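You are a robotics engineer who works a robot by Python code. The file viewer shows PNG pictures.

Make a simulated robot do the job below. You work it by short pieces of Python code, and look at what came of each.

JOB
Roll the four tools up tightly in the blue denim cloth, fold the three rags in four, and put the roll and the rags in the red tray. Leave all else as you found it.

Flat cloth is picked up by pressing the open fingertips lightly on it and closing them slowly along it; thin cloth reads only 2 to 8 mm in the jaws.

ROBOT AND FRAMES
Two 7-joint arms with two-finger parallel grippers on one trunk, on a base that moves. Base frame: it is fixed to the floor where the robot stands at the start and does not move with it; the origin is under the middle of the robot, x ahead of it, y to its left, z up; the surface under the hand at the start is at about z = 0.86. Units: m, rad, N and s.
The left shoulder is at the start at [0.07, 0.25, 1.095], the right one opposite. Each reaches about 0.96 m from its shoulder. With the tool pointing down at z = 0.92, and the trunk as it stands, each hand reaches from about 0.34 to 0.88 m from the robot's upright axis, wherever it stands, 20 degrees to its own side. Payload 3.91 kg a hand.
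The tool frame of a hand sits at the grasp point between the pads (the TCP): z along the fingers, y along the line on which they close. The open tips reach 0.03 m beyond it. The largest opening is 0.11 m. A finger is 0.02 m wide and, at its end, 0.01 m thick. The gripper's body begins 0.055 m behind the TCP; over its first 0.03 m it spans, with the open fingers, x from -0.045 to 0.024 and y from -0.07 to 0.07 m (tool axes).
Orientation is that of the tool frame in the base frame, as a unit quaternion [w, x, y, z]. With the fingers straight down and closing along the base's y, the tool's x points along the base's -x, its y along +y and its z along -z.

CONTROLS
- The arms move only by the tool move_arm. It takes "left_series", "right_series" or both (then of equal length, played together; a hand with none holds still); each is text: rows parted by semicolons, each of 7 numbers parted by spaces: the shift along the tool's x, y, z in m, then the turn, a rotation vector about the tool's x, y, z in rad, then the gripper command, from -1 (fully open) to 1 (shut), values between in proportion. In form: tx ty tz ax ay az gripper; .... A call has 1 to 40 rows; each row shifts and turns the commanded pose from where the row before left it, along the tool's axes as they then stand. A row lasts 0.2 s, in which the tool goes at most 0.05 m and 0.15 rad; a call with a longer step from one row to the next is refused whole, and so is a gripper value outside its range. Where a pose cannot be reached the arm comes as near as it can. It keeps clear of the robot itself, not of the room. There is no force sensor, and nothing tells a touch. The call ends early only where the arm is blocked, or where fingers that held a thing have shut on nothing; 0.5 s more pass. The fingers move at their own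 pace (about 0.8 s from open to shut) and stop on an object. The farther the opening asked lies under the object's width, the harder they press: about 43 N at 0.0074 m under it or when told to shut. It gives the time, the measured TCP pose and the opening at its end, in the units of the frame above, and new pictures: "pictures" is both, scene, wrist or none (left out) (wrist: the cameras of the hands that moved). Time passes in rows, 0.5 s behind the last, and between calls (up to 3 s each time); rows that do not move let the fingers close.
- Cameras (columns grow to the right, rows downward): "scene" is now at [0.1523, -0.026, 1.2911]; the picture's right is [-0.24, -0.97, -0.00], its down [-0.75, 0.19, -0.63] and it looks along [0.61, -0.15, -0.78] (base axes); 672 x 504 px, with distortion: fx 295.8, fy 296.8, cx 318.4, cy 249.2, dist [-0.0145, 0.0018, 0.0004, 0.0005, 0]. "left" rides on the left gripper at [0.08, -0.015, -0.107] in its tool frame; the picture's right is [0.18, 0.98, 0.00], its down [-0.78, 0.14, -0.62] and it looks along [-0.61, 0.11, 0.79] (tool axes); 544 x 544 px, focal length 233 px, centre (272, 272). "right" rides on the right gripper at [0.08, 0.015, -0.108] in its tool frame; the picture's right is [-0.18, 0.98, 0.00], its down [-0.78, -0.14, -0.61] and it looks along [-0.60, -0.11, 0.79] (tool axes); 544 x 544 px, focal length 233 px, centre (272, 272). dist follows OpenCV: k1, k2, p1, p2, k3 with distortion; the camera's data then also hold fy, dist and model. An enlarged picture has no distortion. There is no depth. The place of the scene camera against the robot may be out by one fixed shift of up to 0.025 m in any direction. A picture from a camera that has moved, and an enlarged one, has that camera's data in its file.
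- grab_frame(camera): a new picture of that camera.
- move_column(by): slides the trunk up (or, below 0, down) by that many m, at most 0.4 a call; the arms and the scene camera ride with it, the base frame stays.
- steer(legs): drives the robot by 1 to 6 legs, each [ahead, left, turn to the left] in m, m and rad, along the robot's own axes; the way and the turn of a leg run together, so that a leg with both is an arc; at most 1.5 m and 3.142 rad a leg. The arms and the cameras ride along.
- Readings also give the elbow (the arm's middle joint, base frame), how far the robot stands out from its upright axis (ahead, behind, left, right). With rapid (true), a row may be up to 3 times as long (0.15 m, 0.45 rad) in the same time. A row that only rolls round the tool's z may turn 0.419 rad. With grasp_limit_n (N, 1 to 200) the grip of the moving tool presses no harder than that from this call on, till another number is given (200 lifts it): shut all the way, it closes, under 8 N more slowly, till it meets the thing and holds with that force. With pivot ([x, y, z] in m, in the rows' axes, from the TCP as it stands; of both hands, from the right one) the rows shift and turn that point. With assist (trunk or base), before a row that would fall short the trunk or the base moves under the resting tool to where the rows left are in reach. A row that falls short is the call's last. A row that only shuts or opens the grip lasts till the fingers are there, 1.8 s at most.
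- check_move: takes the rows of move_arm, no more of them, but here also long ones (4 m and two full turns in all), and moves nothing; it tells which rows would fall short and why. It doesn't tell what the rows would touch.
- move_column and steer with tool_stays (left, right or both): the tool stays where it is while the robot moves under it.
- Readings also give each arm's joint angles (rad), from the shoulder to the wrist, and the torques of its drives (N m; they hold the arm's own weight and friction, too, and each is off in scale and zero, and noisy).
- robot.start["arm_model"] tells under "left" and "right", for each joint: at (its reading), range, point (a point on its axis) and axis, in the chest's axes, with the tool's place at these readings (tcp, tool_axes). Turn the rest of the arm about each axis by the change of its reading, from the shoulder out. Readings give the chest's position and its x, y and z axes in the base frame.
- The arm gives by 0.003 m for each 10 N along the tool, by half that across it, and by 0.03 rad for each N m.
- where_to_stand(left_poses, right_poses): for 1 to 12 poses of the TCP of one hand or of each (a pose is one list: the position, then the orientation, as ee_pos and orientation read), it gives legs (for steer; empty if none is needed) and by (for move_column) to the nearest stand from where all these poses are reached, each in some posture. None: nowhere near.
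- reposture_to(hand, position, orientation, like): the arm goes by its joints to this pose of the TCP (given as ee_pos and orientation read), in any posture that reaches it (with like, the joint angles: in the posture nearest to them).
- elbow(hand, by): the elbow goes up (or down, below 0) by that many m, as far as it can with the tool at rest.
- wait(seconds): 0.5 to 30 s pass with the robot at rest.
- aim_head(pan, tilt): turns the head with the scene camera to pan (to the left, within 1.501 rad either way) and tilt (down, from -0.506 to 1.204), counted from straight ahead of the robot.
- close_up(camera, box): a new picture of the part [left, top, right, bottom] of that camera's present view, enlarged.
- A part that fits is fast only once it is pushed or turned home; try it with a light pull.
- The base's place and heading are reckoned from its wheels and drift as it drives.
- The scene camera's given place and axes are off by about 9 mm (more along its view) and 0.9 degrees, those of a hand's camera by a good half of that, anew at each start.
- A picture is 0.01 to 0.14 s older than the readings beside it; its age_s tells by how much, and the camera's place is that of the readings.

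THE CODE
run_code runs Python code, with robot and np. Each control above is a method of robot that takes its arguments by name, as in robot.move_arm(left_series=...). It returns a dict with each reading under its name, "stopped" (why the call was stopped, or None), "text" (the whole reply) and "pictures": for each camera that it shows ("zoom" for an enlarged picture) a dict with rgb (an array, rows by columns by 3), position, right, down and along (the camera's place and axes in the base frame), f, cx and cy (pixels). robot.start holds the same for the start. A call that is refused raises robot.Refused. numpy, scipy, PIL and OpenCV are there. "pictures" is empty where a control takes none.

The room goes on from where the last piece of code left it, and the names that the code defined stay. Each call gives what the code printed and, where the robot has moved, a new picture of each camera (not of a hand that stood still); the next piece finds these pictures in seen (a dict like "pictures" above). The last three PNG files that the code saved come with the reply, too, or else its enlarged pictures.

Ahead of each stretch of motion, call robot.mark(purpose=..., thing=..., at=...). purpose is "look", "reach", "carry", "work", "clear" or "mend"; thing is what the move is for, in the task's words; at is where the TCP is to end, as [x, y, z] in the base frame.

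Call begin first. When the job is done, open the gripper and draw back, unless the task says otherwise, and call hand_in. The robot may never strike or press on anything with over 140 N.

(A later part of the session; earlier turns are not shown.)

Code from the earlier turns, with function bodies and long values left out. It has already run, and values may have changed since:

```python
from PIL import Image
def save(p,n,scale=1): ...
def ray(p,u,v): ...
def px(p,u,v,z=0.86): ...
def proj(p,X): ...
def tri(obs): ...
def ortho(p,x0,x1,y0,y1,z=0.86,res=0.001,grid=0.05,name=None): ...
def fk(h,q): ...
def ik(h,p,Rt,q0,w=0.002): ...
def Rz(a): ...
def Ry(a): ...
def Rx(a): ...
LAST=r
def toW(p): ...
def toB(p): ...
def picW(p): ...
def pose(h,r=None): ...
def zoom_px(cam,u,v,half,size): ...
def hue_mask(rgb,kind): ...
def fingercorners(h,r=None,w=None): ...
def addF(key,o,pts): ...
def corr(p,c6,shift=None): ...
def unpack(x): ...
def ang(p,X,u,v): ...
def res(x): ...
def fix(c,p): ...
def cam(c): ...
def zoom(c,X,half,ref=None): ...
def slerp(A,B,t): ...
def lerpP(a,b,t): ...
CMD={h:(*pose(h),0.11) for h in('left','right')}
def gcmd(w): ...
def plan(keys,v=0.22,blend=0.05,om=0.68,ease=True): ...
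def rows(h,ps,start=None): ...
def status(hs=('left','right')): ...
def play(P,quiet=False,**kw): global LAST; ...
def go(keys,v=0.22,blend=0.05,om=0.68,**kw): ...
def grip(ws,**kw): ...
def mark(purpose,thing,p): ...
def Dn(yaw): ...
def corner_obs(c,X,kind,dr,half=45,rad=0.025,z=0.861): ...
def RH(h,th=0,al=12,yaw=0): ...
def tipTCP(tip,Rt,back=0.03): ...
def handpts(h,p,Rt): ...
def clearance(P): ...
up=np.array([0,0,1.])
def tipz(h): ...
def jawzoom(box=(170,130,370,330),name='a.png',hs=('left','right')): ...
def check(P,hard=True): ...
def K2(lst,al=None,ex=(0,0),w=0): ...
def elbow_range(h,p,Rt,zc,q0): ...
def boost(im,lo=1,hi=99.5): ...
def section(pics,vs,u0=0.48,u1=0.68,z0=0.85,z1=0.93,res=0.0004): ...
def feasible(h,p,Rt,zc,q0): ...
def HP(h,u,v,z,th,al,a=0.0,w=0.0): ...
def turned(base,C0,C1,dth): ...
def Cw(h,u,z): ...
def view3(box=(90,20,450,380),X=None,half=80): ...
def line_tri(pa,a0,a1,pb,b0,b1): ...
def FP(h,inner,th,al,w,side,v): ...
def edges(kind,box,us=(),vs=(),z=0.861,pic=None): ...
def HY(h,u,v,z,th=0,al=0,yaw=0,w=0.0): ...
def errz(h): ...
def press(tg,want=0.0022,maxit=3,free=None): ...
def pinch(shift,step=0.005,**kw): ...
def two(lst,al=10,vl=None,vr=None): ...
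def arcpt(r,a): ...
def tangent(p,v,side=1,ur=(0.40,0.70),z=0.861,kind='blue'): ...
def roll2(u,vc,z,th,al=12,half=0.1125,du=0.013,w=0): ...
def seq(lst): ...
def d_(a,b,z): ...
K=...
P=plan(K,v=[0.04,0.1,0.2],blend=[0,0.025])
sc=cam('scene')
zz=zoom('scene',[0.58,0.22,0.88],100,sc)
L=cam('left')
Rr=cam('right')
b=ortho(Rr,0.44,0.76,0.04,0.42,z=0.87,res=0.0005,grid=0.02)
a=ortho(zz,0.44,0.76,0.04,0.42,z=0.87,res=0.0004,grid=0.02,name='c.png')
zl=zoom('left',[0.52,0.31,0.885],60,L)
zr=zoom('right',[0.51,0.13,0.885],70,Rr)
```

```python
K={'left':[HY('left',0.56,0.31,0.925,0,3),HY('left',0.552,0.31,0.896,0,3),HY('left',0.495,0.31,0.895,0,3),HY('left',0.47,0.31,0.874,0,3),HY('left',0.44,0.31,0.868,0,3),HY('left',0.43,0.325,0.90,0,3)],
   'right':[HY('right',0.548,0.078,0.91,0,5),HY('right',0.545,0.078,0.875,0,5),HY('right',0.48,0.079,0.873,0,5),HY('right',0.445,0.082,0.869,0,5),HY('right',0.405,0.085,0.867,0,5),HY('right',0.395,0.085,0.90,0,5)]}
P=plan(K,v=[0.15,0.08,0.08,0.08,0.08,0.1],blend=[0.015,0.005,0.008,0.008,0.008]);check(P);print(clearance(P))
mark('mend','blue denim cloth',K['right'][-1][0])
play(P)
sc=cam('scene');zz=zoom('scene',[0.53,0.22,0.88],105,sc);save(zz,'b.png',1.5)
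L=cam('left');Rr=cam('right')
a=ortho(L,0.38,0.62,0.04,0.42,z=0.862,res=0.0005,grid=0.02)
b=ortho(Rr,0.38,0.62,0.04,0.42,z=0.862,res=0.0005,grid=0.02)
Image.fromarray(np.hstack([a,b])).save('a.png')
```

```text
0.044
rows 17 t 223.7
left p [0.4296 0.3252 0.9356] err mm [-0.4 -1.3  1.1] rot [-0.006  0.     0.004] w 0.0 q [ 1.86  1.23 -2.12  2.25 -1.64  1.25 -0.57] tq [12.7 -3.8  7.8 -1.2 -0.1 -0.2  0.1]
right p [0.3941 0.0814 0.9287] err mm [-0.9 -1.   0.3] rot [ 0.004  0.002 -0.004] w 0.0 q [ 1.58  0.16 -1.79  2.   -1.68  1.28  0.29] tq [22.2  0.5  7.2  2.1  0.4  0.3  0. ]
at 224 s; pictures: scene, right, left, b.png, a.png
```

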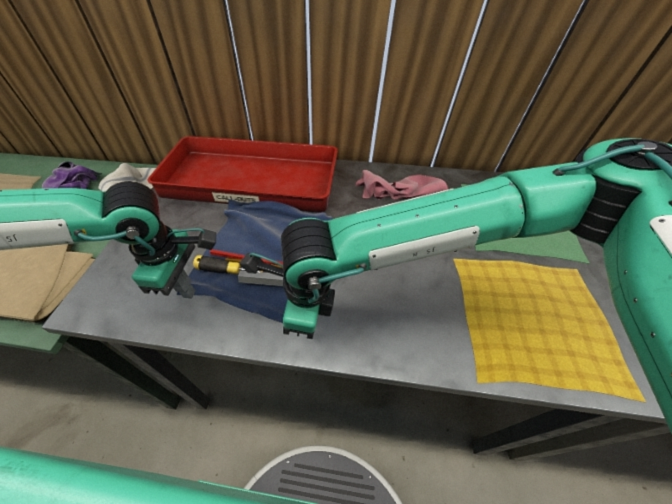

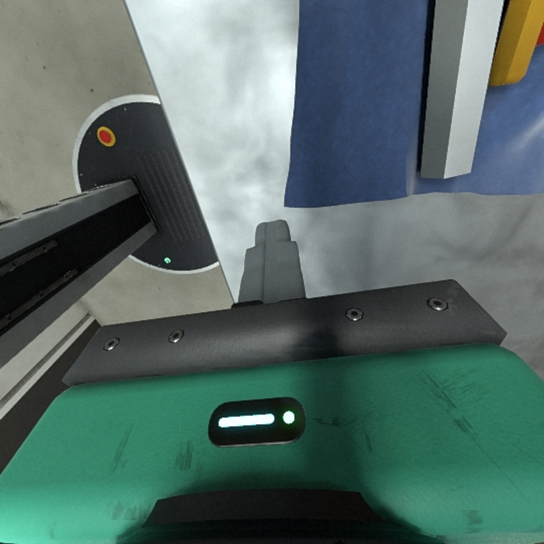

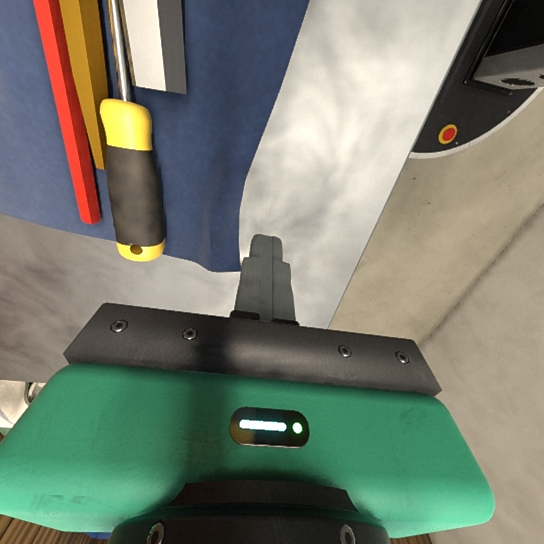

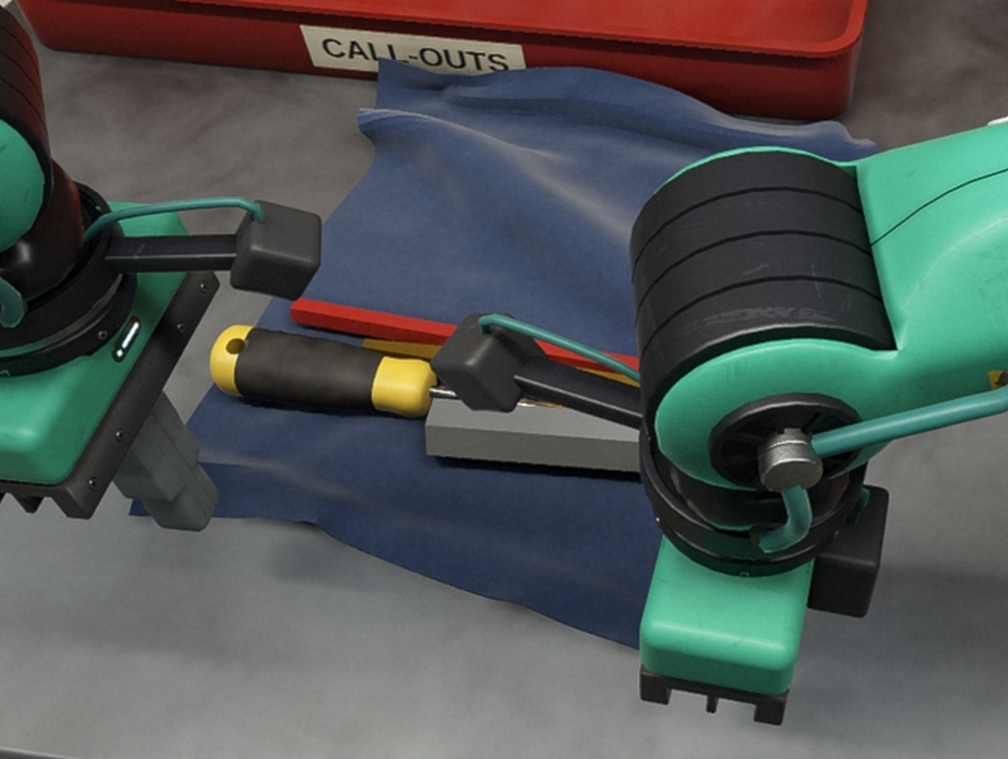

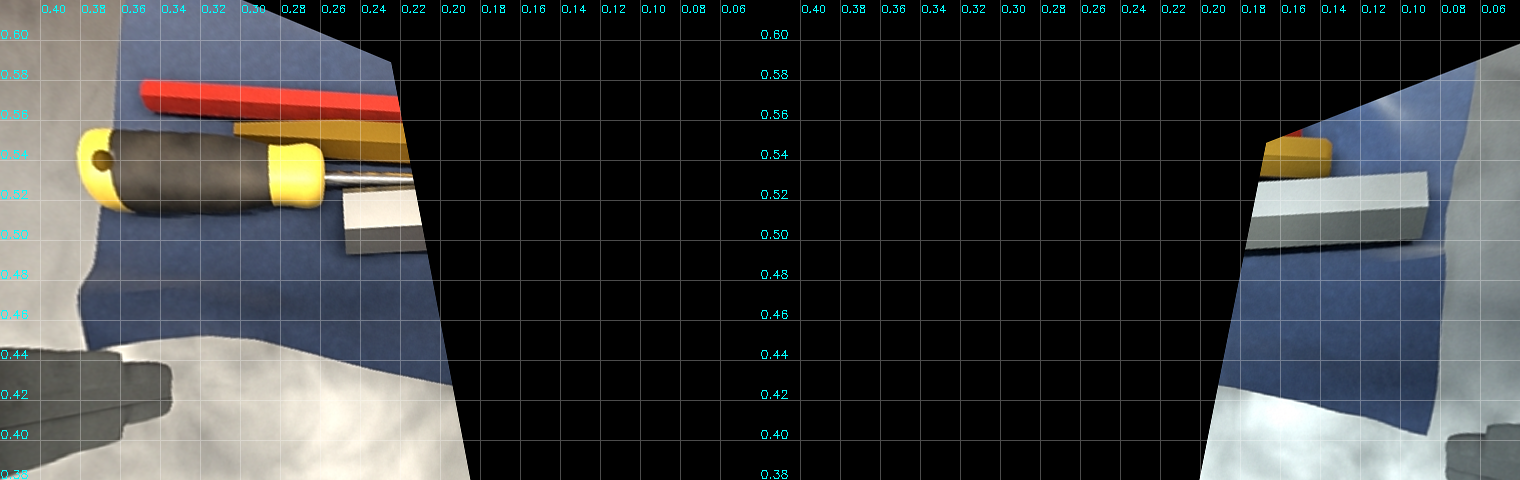

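```python
o=[]
for z in (0.868,0.877):
    o.append(ortho(zoom('left',[0.54,0.29,0.87],130,L),0.48,0.60,0.2,0.40,z=z,res=0.00025,grid=0.01))
Image.fromarray(np.vstack(o)).save('a.png')
o=[ortho(zoom('right',[0.52,0.12,0.87],110,Rr),0.48,0.58,0.05,0.2,z=0.885,res=0.00025,grid=0.01),ortho(zz,0.48,0.58,0.17,0.32,z=0.885,res=0.00025,grid=0.01)]
Image.fromarray(np.hstack(o)).save('c.png')
```

```text
at 224 s; pictures: a.png, c.png
```

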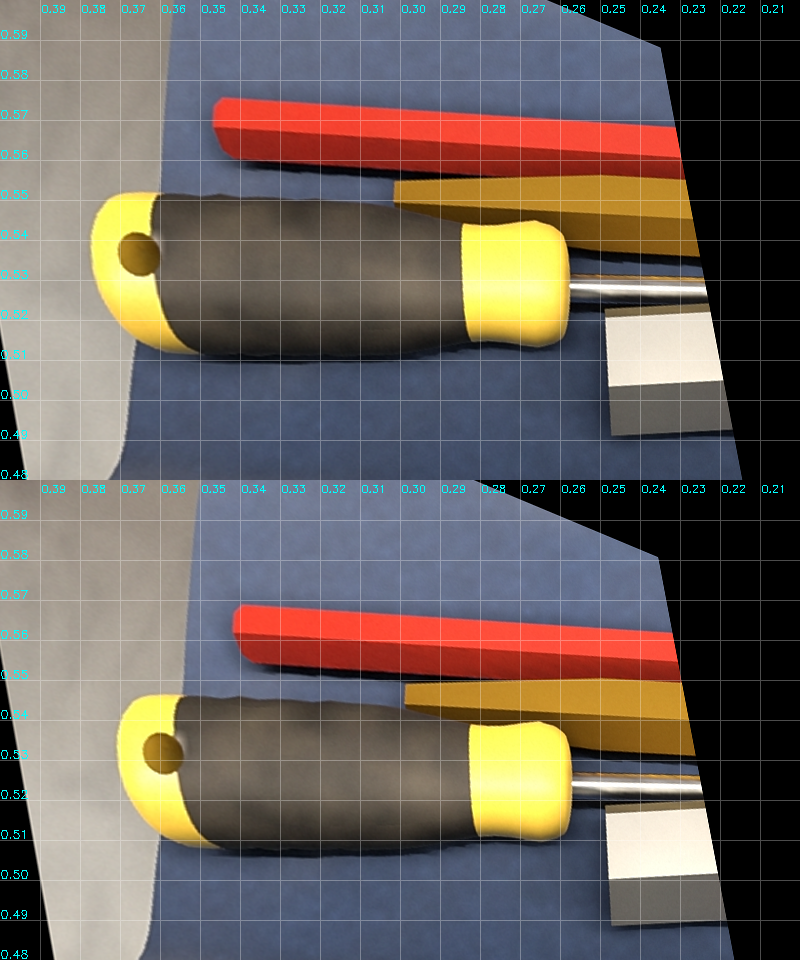

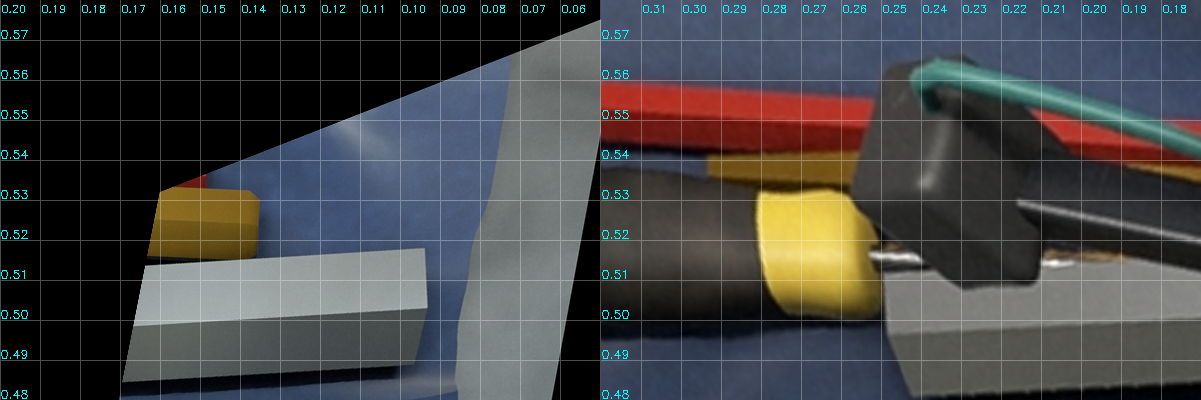

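```python
k=[HY('left',0.50,0.395,0.915,0,3),HY('left',0.527,0.395,0.868,0,3),HY('left',0.527,0.3655,0.868,0,3),HY('left',0.529,0.375,0.872,0,3),HY('left',0.55,0.36,0.905,-3,2,0,0.02),
   HY('left',0.5675,0.325,0.895,-5,0,0,0.02),HY('left',0.5675,0.325,0.8655,-5,0,0,0.02)]
P=plan({'left':k},v=[0.18,0.12,0.04,0.08,0.12,0.12,0.05],blend=[0.025,0.004,0,0.005,0.015,0.008]);check(P);print(clearance(P))
mark('mend','tools',k[-1][0])
play(P)
L=cam('left');save(L,'l.png',1.6)
o=ortho(L,0.48,0.60,0.2,0.40,z=0.872,res=0.00025,grid=0.01,name='a.png')
```

```text
0.074
rows 17 t 227.4
left p [0.5699 0.3234 0.9003] err mm [-0.2 -1.6  0.4] rot [ 0.002 -0.001 -0.001] w 0.0198 q [ 1.77  0.89 -2.11  1.75 -1.45  1.23 -0.78] tq [19.6 -2.   9.  -2.8 -0.3 -0.3  0.2]
at 227 s; pictures: scene, left, l.png, a.png
```

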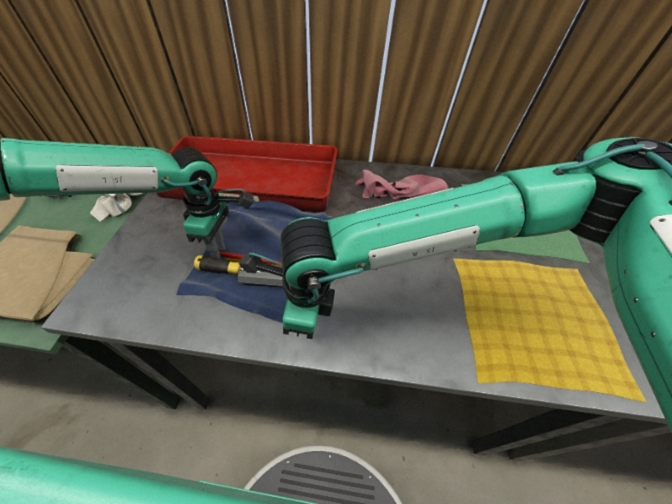

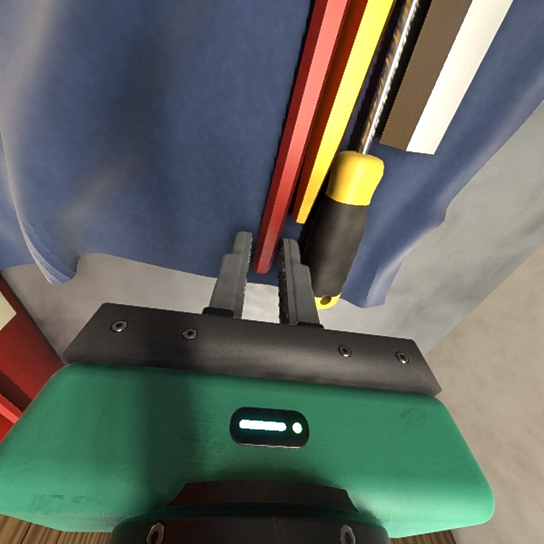

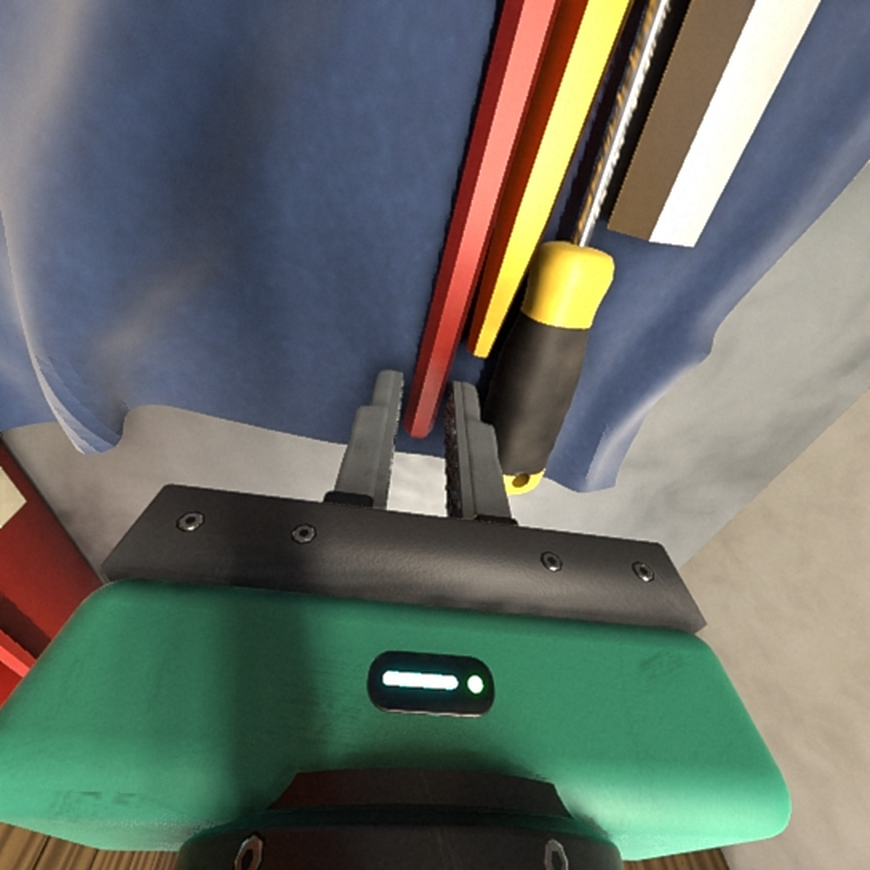

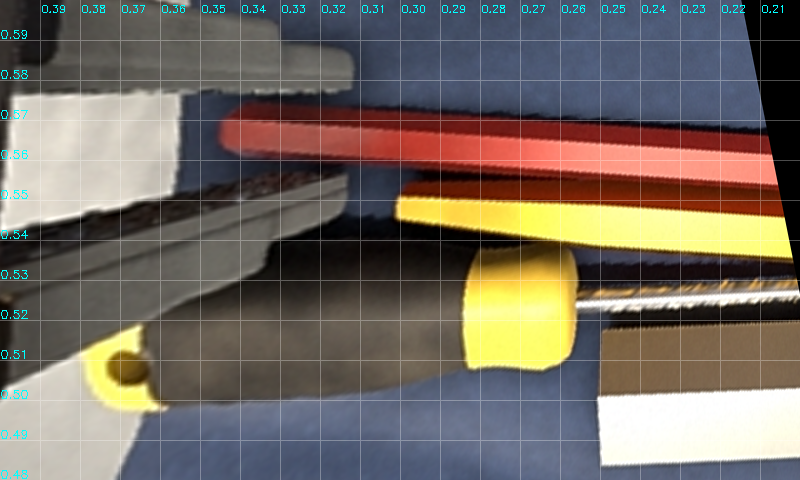

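```python
k=[HY('left',0.5645,0.277,0.8655,-5,0,0,0.02)]
P=plan({'left':k},v=0.05);check(P);print(clearance(P))
mark('mend','tools',k[-1][0])
play(P,quiet=True)
grip({'left':0},grasp_limit_n=25)
L=cam('left');save(L,'l.png',1.6)
sc=cam('scene');zz=zoom('scene',[0.53,0.22,0.88],105,sc);save(zz,'b.png',1.5)
o=ortho(L,0.48,0.60,0.2,0.40,z=0.872,res=0.00025,grid=0.01,name='a.png')
```

```text
0.127
rows 1 t 230.0
left p [0.5669 0.2755 0.9009] err mm [-0.2 -1.5  1. ] rot [ 0.002  0.002 -0.004] w 0.0125 q [ 1.75  0.82 -2.09  1.77 -1.45  1.23 -0.68] tq [19.8 -1.8  9.2 -2.2 -0.1 -0.2  0.1]
at 230 s; pictures: scene, left, l.png, b.png, a.png
```

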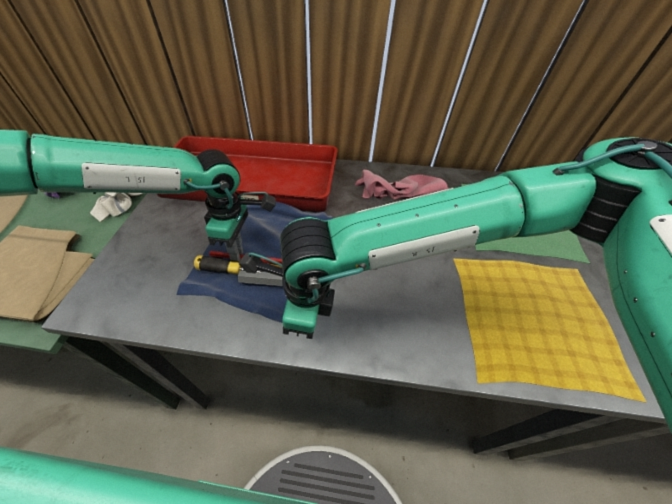

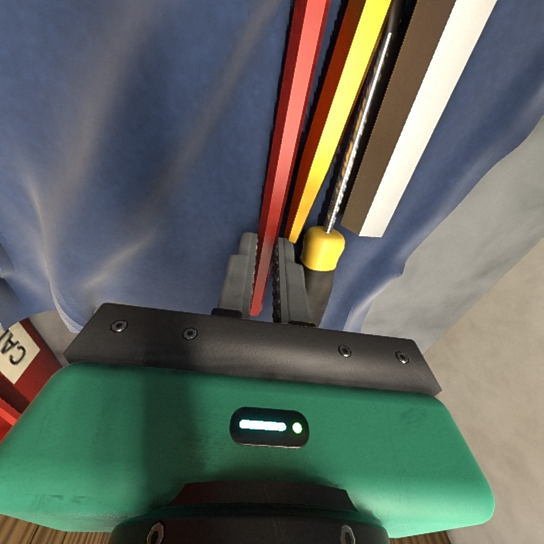

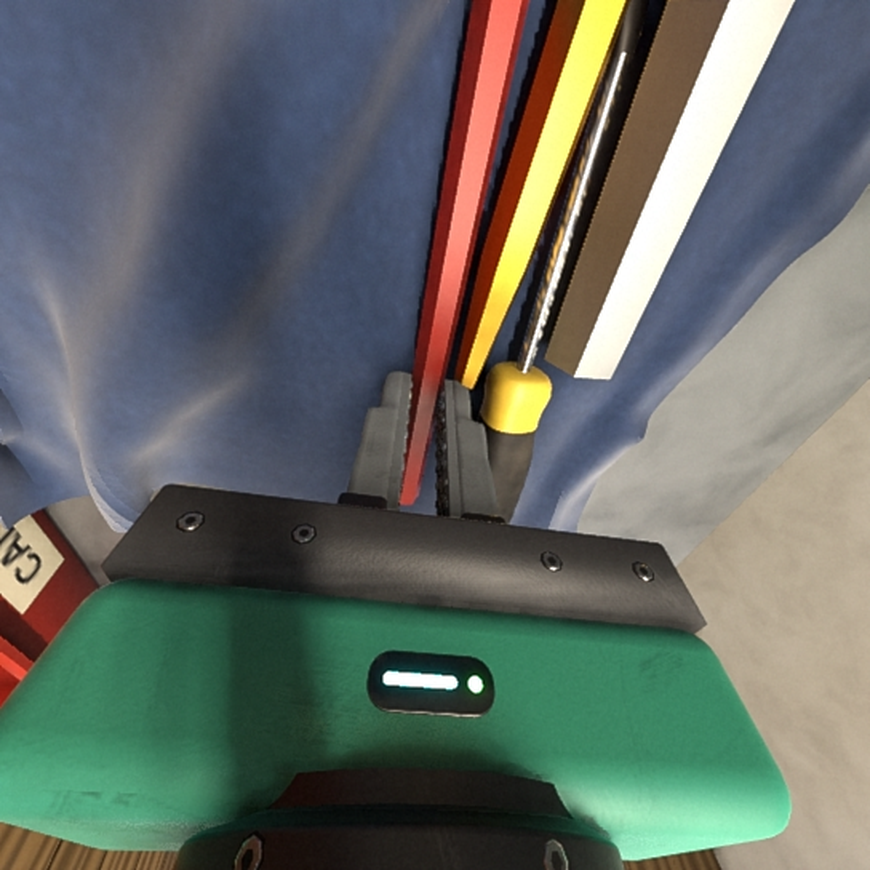

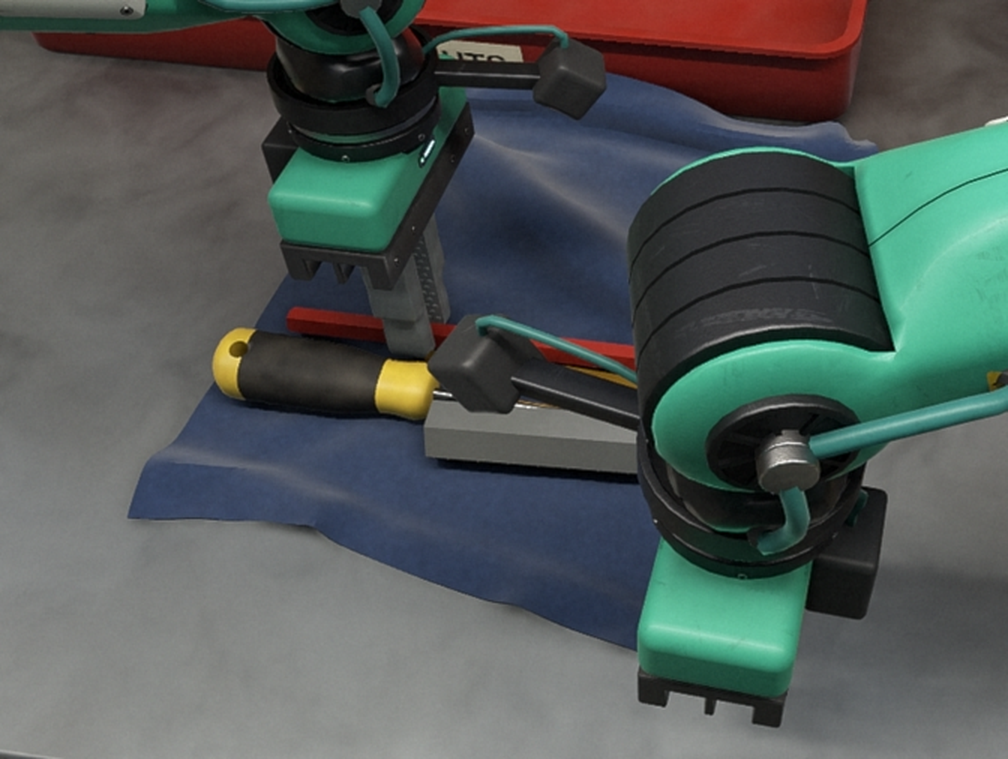

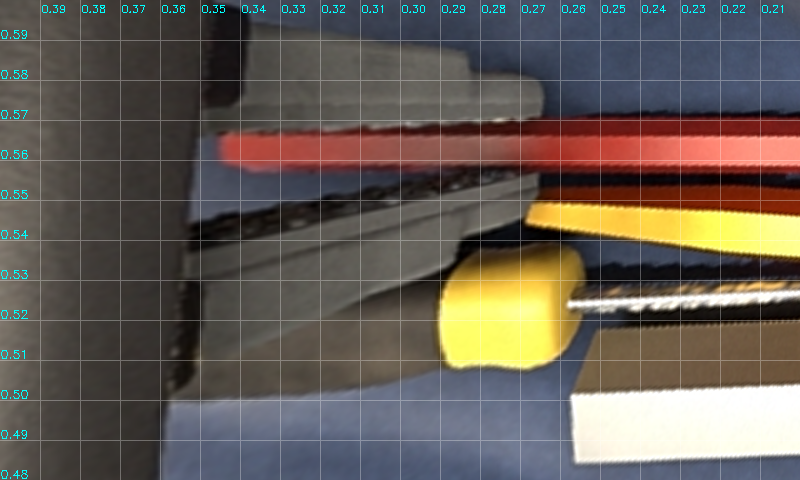

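```python
k=[HY('left',0.562,0.275,0.905,-4,0,0),HY('left',0.507,0.221,0.905,0,0,1.7),HY('left',0.5065,0.22,0.8925,0,0,1.7)]
P=plan({'left':k},v=[0.1,0.12,0.05],blend=[0.012,0.008]);check(P);print(clearance(P))
mark('mend','tools',k[-1][0])
play(P)
L=cam('left');save(L,'l.png',1.6)
o=ortho(L,0.47,0.57,0.1,0.33,z=0.89,res=0.00025,grid=0.01,name='a.png')
```

```text
0.035
rows 8 t 232.0
left p [0.5065 0.2187 0.9283] err mm [-0.  -1.3  1.3] rot [-0.003  0.003 -0.003] w 0.0122 q [ 1.82  0.8  -2.08  2.04 -1.57  1.2  -0.36] tq [19.1 -1.3  9.  -1.8 -0.4 -0.4  0.2]
at 232 s; pictures: scene, left, l.png, a.png
```

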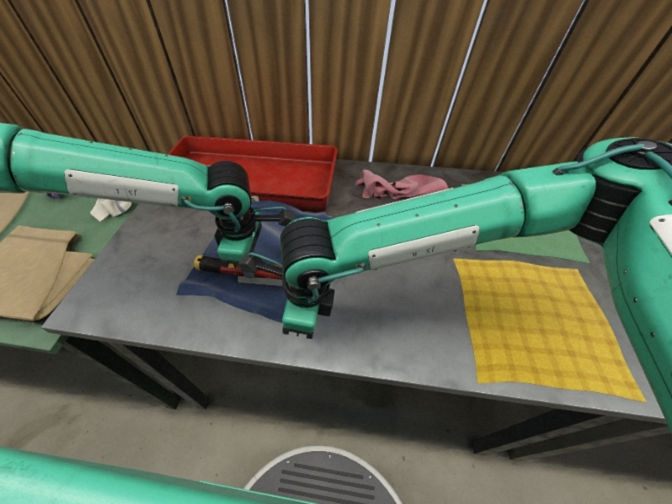

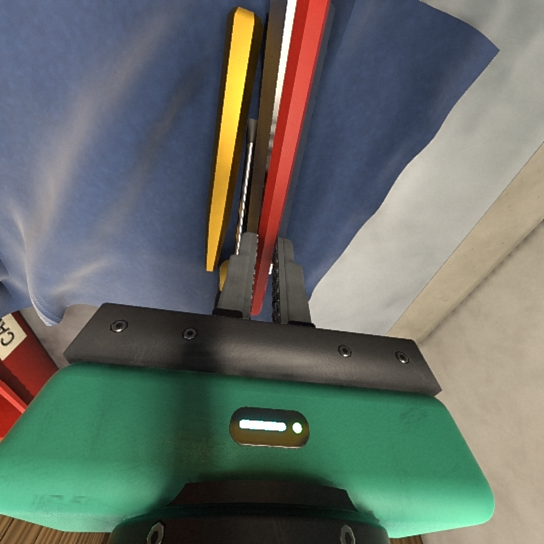

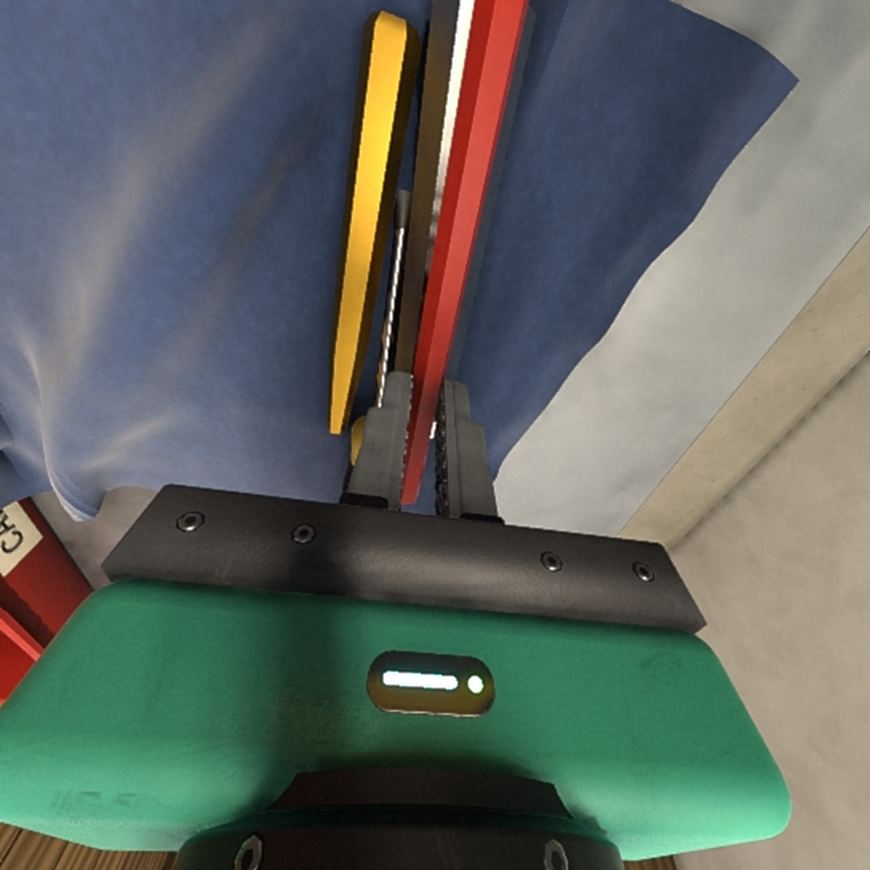

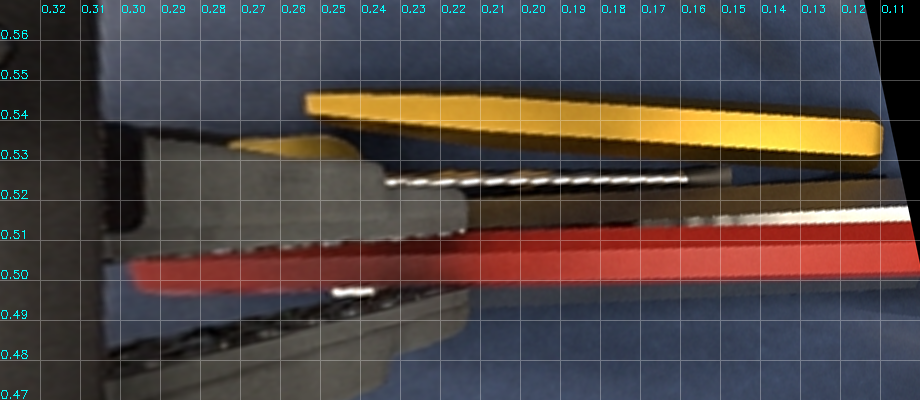

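```python
CMD['left']=(CMD['left'][0],CMD['left'][1],0.011)
K={'left':[HY('left',0.508,0.22,0.8925,0,0,2.2,0.02),HY('left',0.508,0.225,0.92,0,0,2,0.02),HY('left',0.465,0.33,0.91,0,5,-7,0.028)],
   'right':[CMD['right'],CMD['right'],HY('right',0.43,0.118,0.90,0,8,-7,0.028)]}
P=plan(K,v=[0.03,0.1,0.16],blend=[0,0.015]);check(P);print(clearance(P))
mark('reach','blue denim cloth',K['left'][-1][0])
play(P,grasp_limit_n=200)
L=cam('left');Rr=cam('right')
sc=cam('scene');zz=zoom('scene',[0.53,0.22,0.88],105,sc);save(zz,'b.png',1.5)
a=ortho(L,0.38,0.62,0.04,0.42,z=0.862,res=0.0005,grid=0.02)
b=ortho(Rr,0.38,0.62,0.04,0.42,z=0.862,res=0.0005,grid=0.02)
Image.fromarray(np.hstack([a,b])).save('a.png')
```

```text
0.03
rows 8 t 234.1
left p [0.4649 0.3313 0.9455] err mm [-0.4 -1.3  1.1] rot [-0.     0.001 -0.001] w 0.0276 q [ 1.88  1.19 -2.12  2.14 -1.55  1.24 -0.79] tq [13.8 -3.8  8.2 -2.2 -0.3 -0.4  0.2]
right p [0.4288 0.1131 0.9289] err mm [-0.7 -0.8  0.7] rot [-0.     0.004  0.001] w 0.0285 q [ 1.57  0.12 -1.78  1.87 -1.68  1.24  0.32] tq [22.4  0.2  7.3  1.5  0.2  0.1  0. ]
at 234 s; pictures: scene, right, left, b.png, a.png
```

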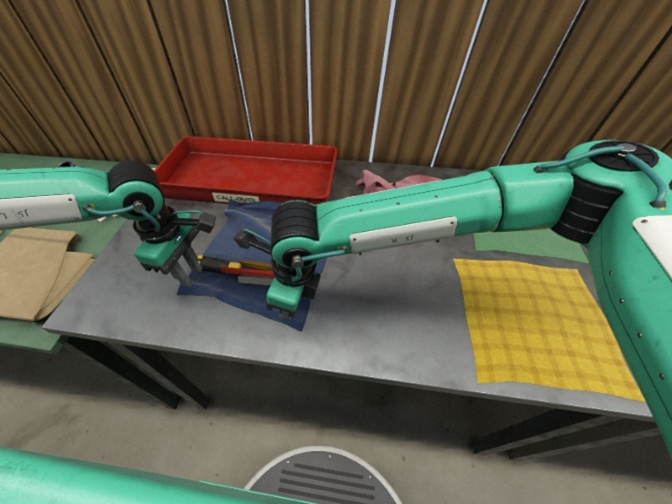

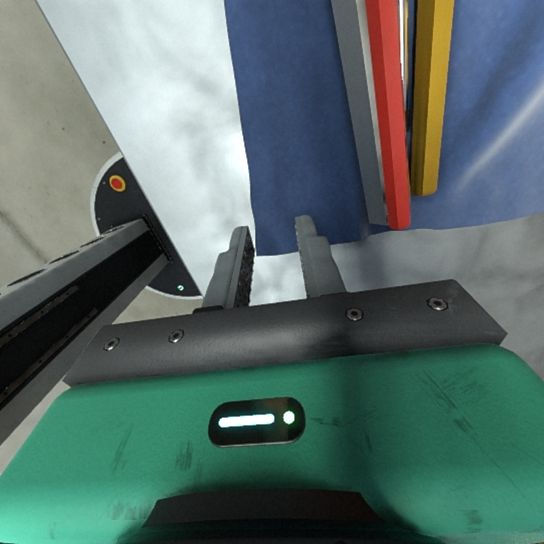

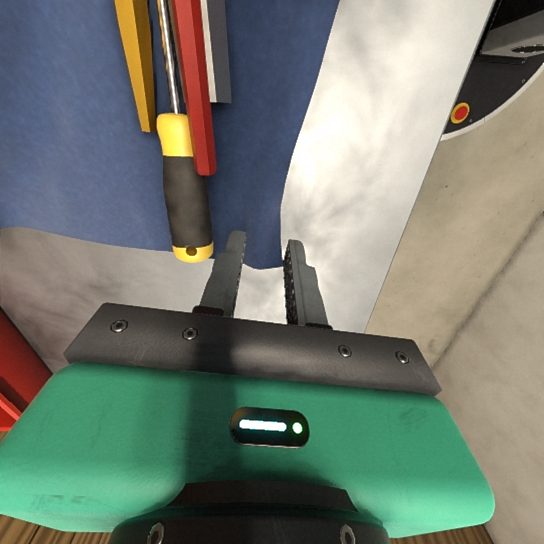

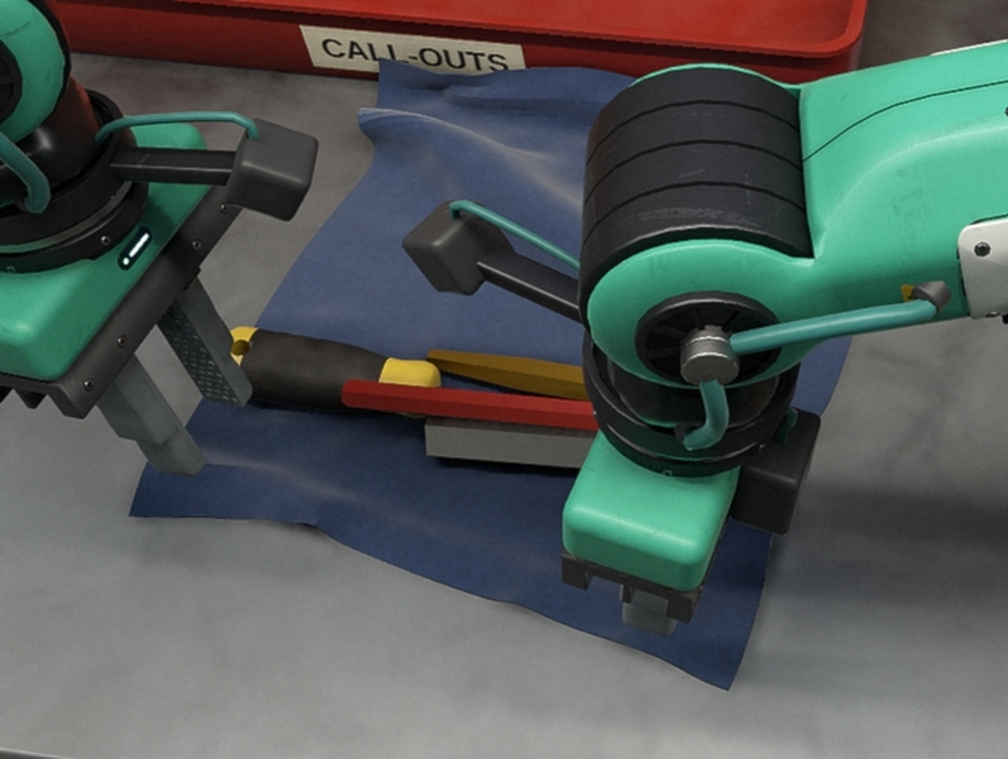

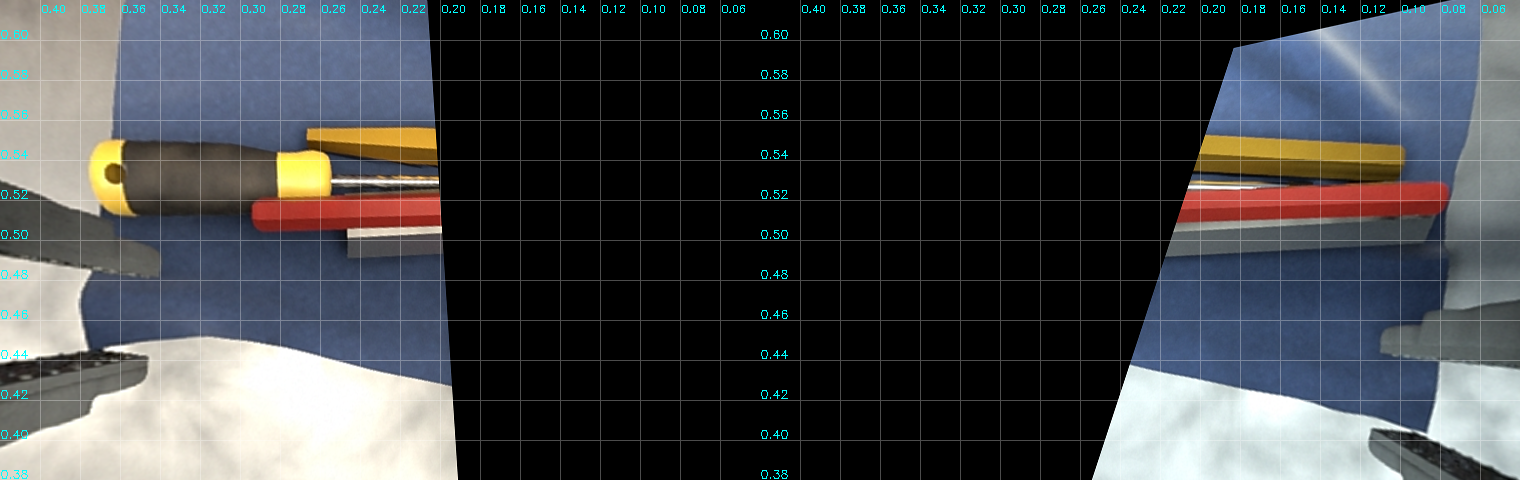

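```python
tl=HY('left',0.469,0.335,0.860,0,8,-5,0.026)
blk=HY('right',0.478,0.212,0.870,3,33,0,0.0)
K={'left':[(tl[0]+0.012*up,tl[1],tl[2])],'right':[HY('right',0.468,0.205,0.878,3,33,0,0.0)]}
P=plan(K,v=0.14);check(P);print(clearance(P))
print(clearance({'left':[tl],'right':[blk]}),clearance({'left':[HY('left',0.44,0.338,0.866,0,8,-5)],'right':[blk]}))
```

```text
0.033
0.027 0.037
at 234 s; pictures: scene
```

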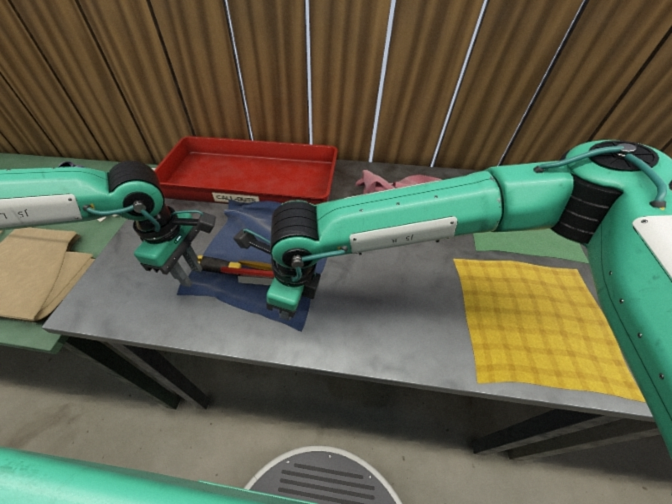

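```python
tl=HY('left',0.469,0.335,0.860,0,11,-5,0.026)
K={'left':[(tl[0]+0.022*up,tl[1],tl[2]),(tl[0]+0.012*up,tl[1],tl[2])],'right':[HY('right',0.470,0.205,0.882,3,33,0,0.0),blk]}
P=plan(K,v=[0.14,0.06],blend=0.01);check(P);print(clearance(P))
mark('work','blue denim cloth',tl[0])
play(P,quiet=True)
press({'left':tl})
pinch({'left':[0.996,-0.087,0]})
assert LAST['left_width']>0.0004
go({'left':[HY('left',0.478,0.335,0.867,0,11,-5),HY('left',0.438,0.34,0.867,0,11,-3)]},v=0.05,blend=0.004)
L=cam('left');Rr=cam('right')
sc=cam('scene');zz=zoom('scene',[0.53,0.22,0.88],105,sc);save(zz,'b.png',1.5)
a=ortho(L,0.38,0.62,0.04,0.42,z=0.872,res=0.0005,grid=0.02)
b=ortho(Rr,0.38,0.62,0.04,0.42,z=0.872,res=0.0005,grid=0.02)
Image.fromarray(np.hstack([a,b])).save('a.png')
```

```text
0.033
held back mm {'left': np.float64(1.3)} {'left': array([0.4688, 0.3336, 0.8663])}
held back mm {'left': np.float64(2.2)} {'left': array([0.469 , 0.3338, 0.8662])}
rows 6 t 238.6
left p [0.4824 0.3385 0.896 ] err mm [-0.  -1.1  3. ] rot [-0.004 -0.002 -0.003] w 0.0068 q [ 1.81  1.18 -2.17  2.03 -1.5   1.06 -0.88] tq [12.9 -3.6  6.8 -1.9 -0.4 -0.5  0.2]
rows 6 t 240.2
left p [0.4376 0.3444 0.9017] err mm [-0.7 -1.3  0.8] rot [-0.003 -0.003 -0.003] w 0.0068 q [ 1.82  1.29 -2.17  2.16 -1.58  1.09 -0.81] tq [11.3 -2.4  7.5 -0.7 -0.2  0.1  0.2]
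at 240 s; pictures: scene, right, left, b.png, a.png
```

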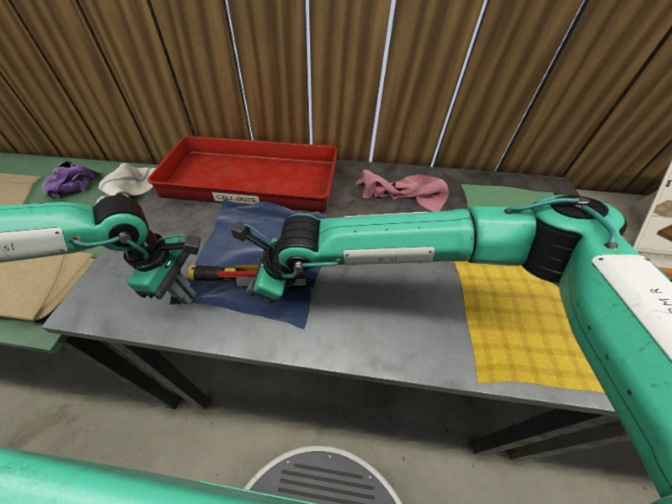

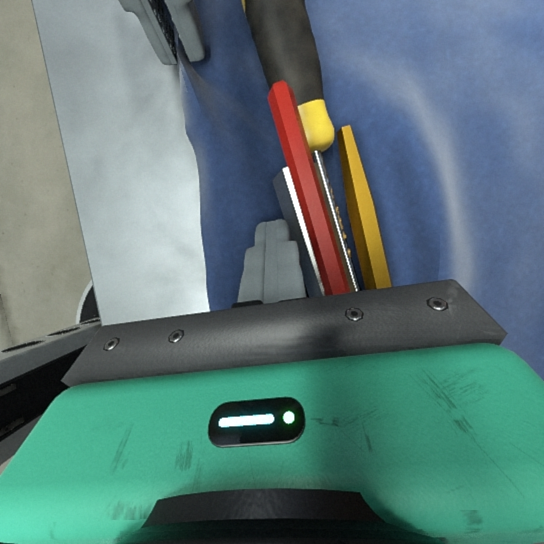

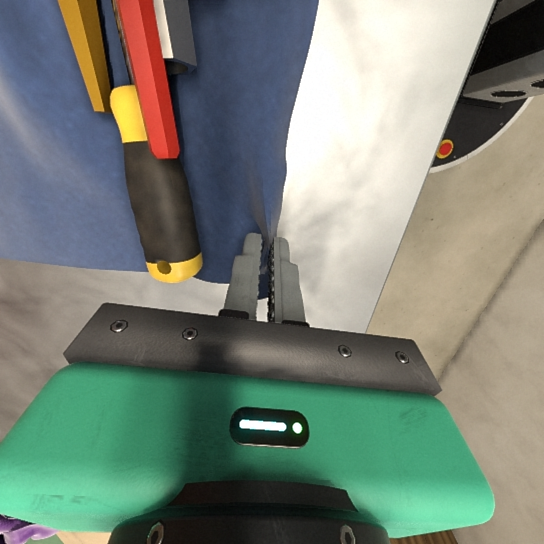

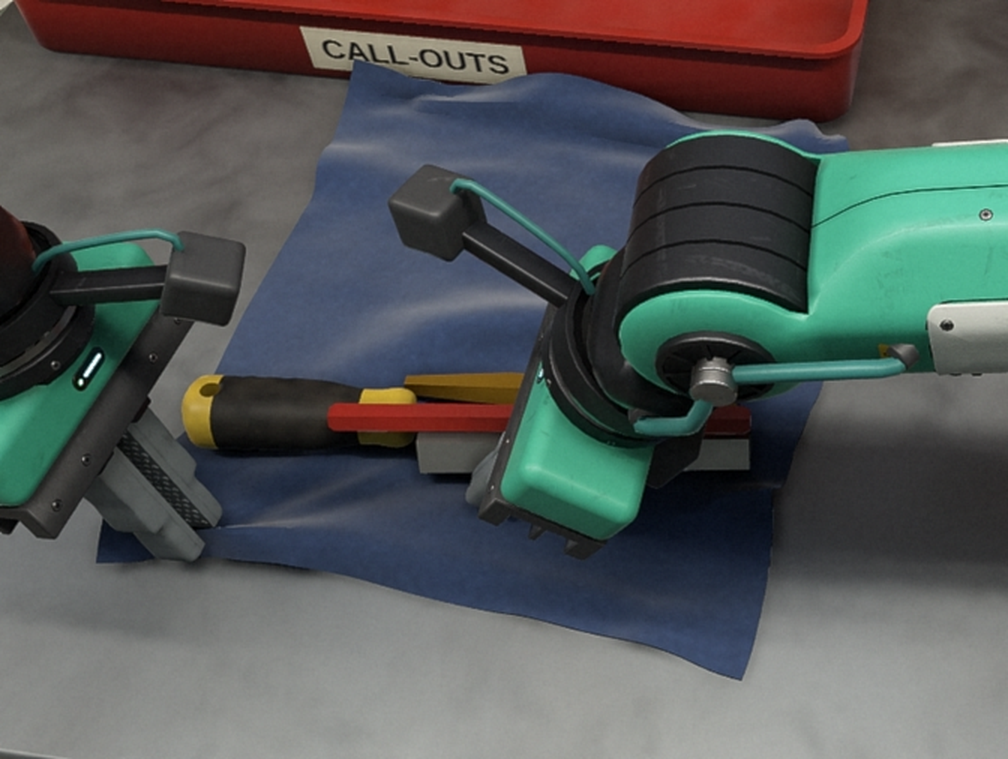

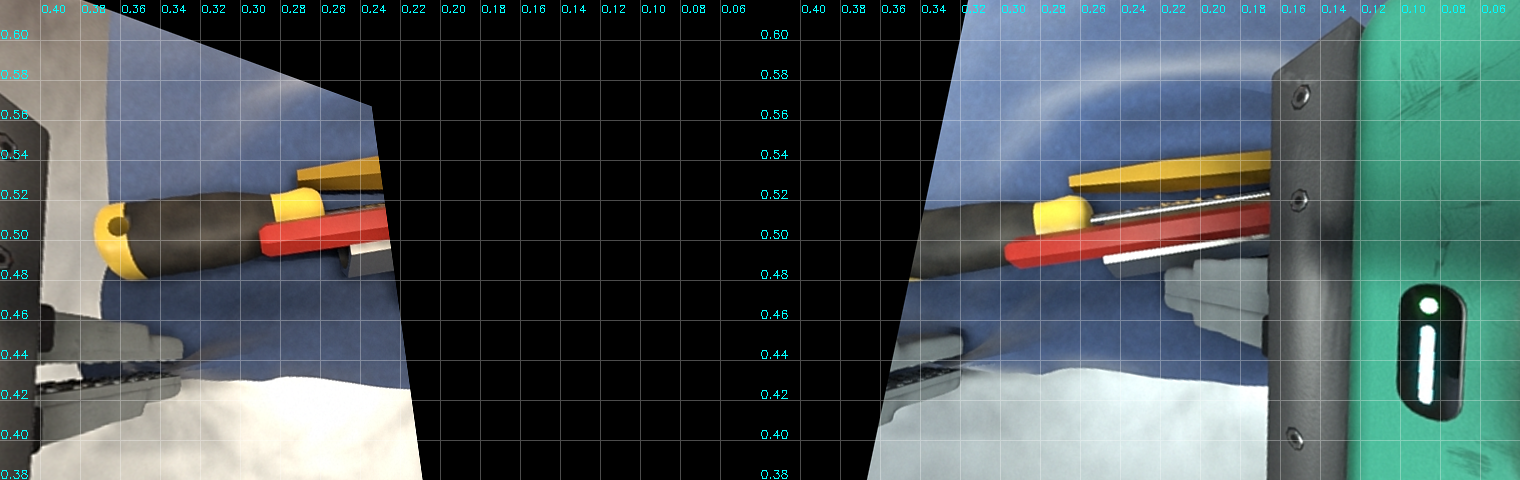

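```python
k=[HY('right',0.474,0.2,0.90,2,25,2,0.02),HY('right',0.515,0.172,0.925,0,10,8,0.064)]
P=plan({'right':k},v=0.13,blend=0.02);check(P);print(clearance(P))
mark('mend','tools',k[-1][0])
play(P)
Rr=cam('right');sc=cam('scene');zz=zoom('scene',[0.53,0.22,0.88],105,sc);save(zz,'b.png',1.5)
b=ortho(Rr,0.47,0.58,0.06,0.28,z=0.872,res=0.00025,grid=0.01)
Image.fromarray(b).save('a.png')
```

```text
0.043
rows 5 t 241.5
right p [0.5151 0.166  0.9536] err mm [-0.6 -0.9  0.6] rot [-0.003  0.003  0.001] w 0.064 q [ 1.58  0.01 -1.72  1.52 -1.51  1.25 -0.22] tq [25.5  0.3  7.4  0.7  0.4  0.2 -0. ]
at 242 s; pictures: scene, right, b.png, a.png
```

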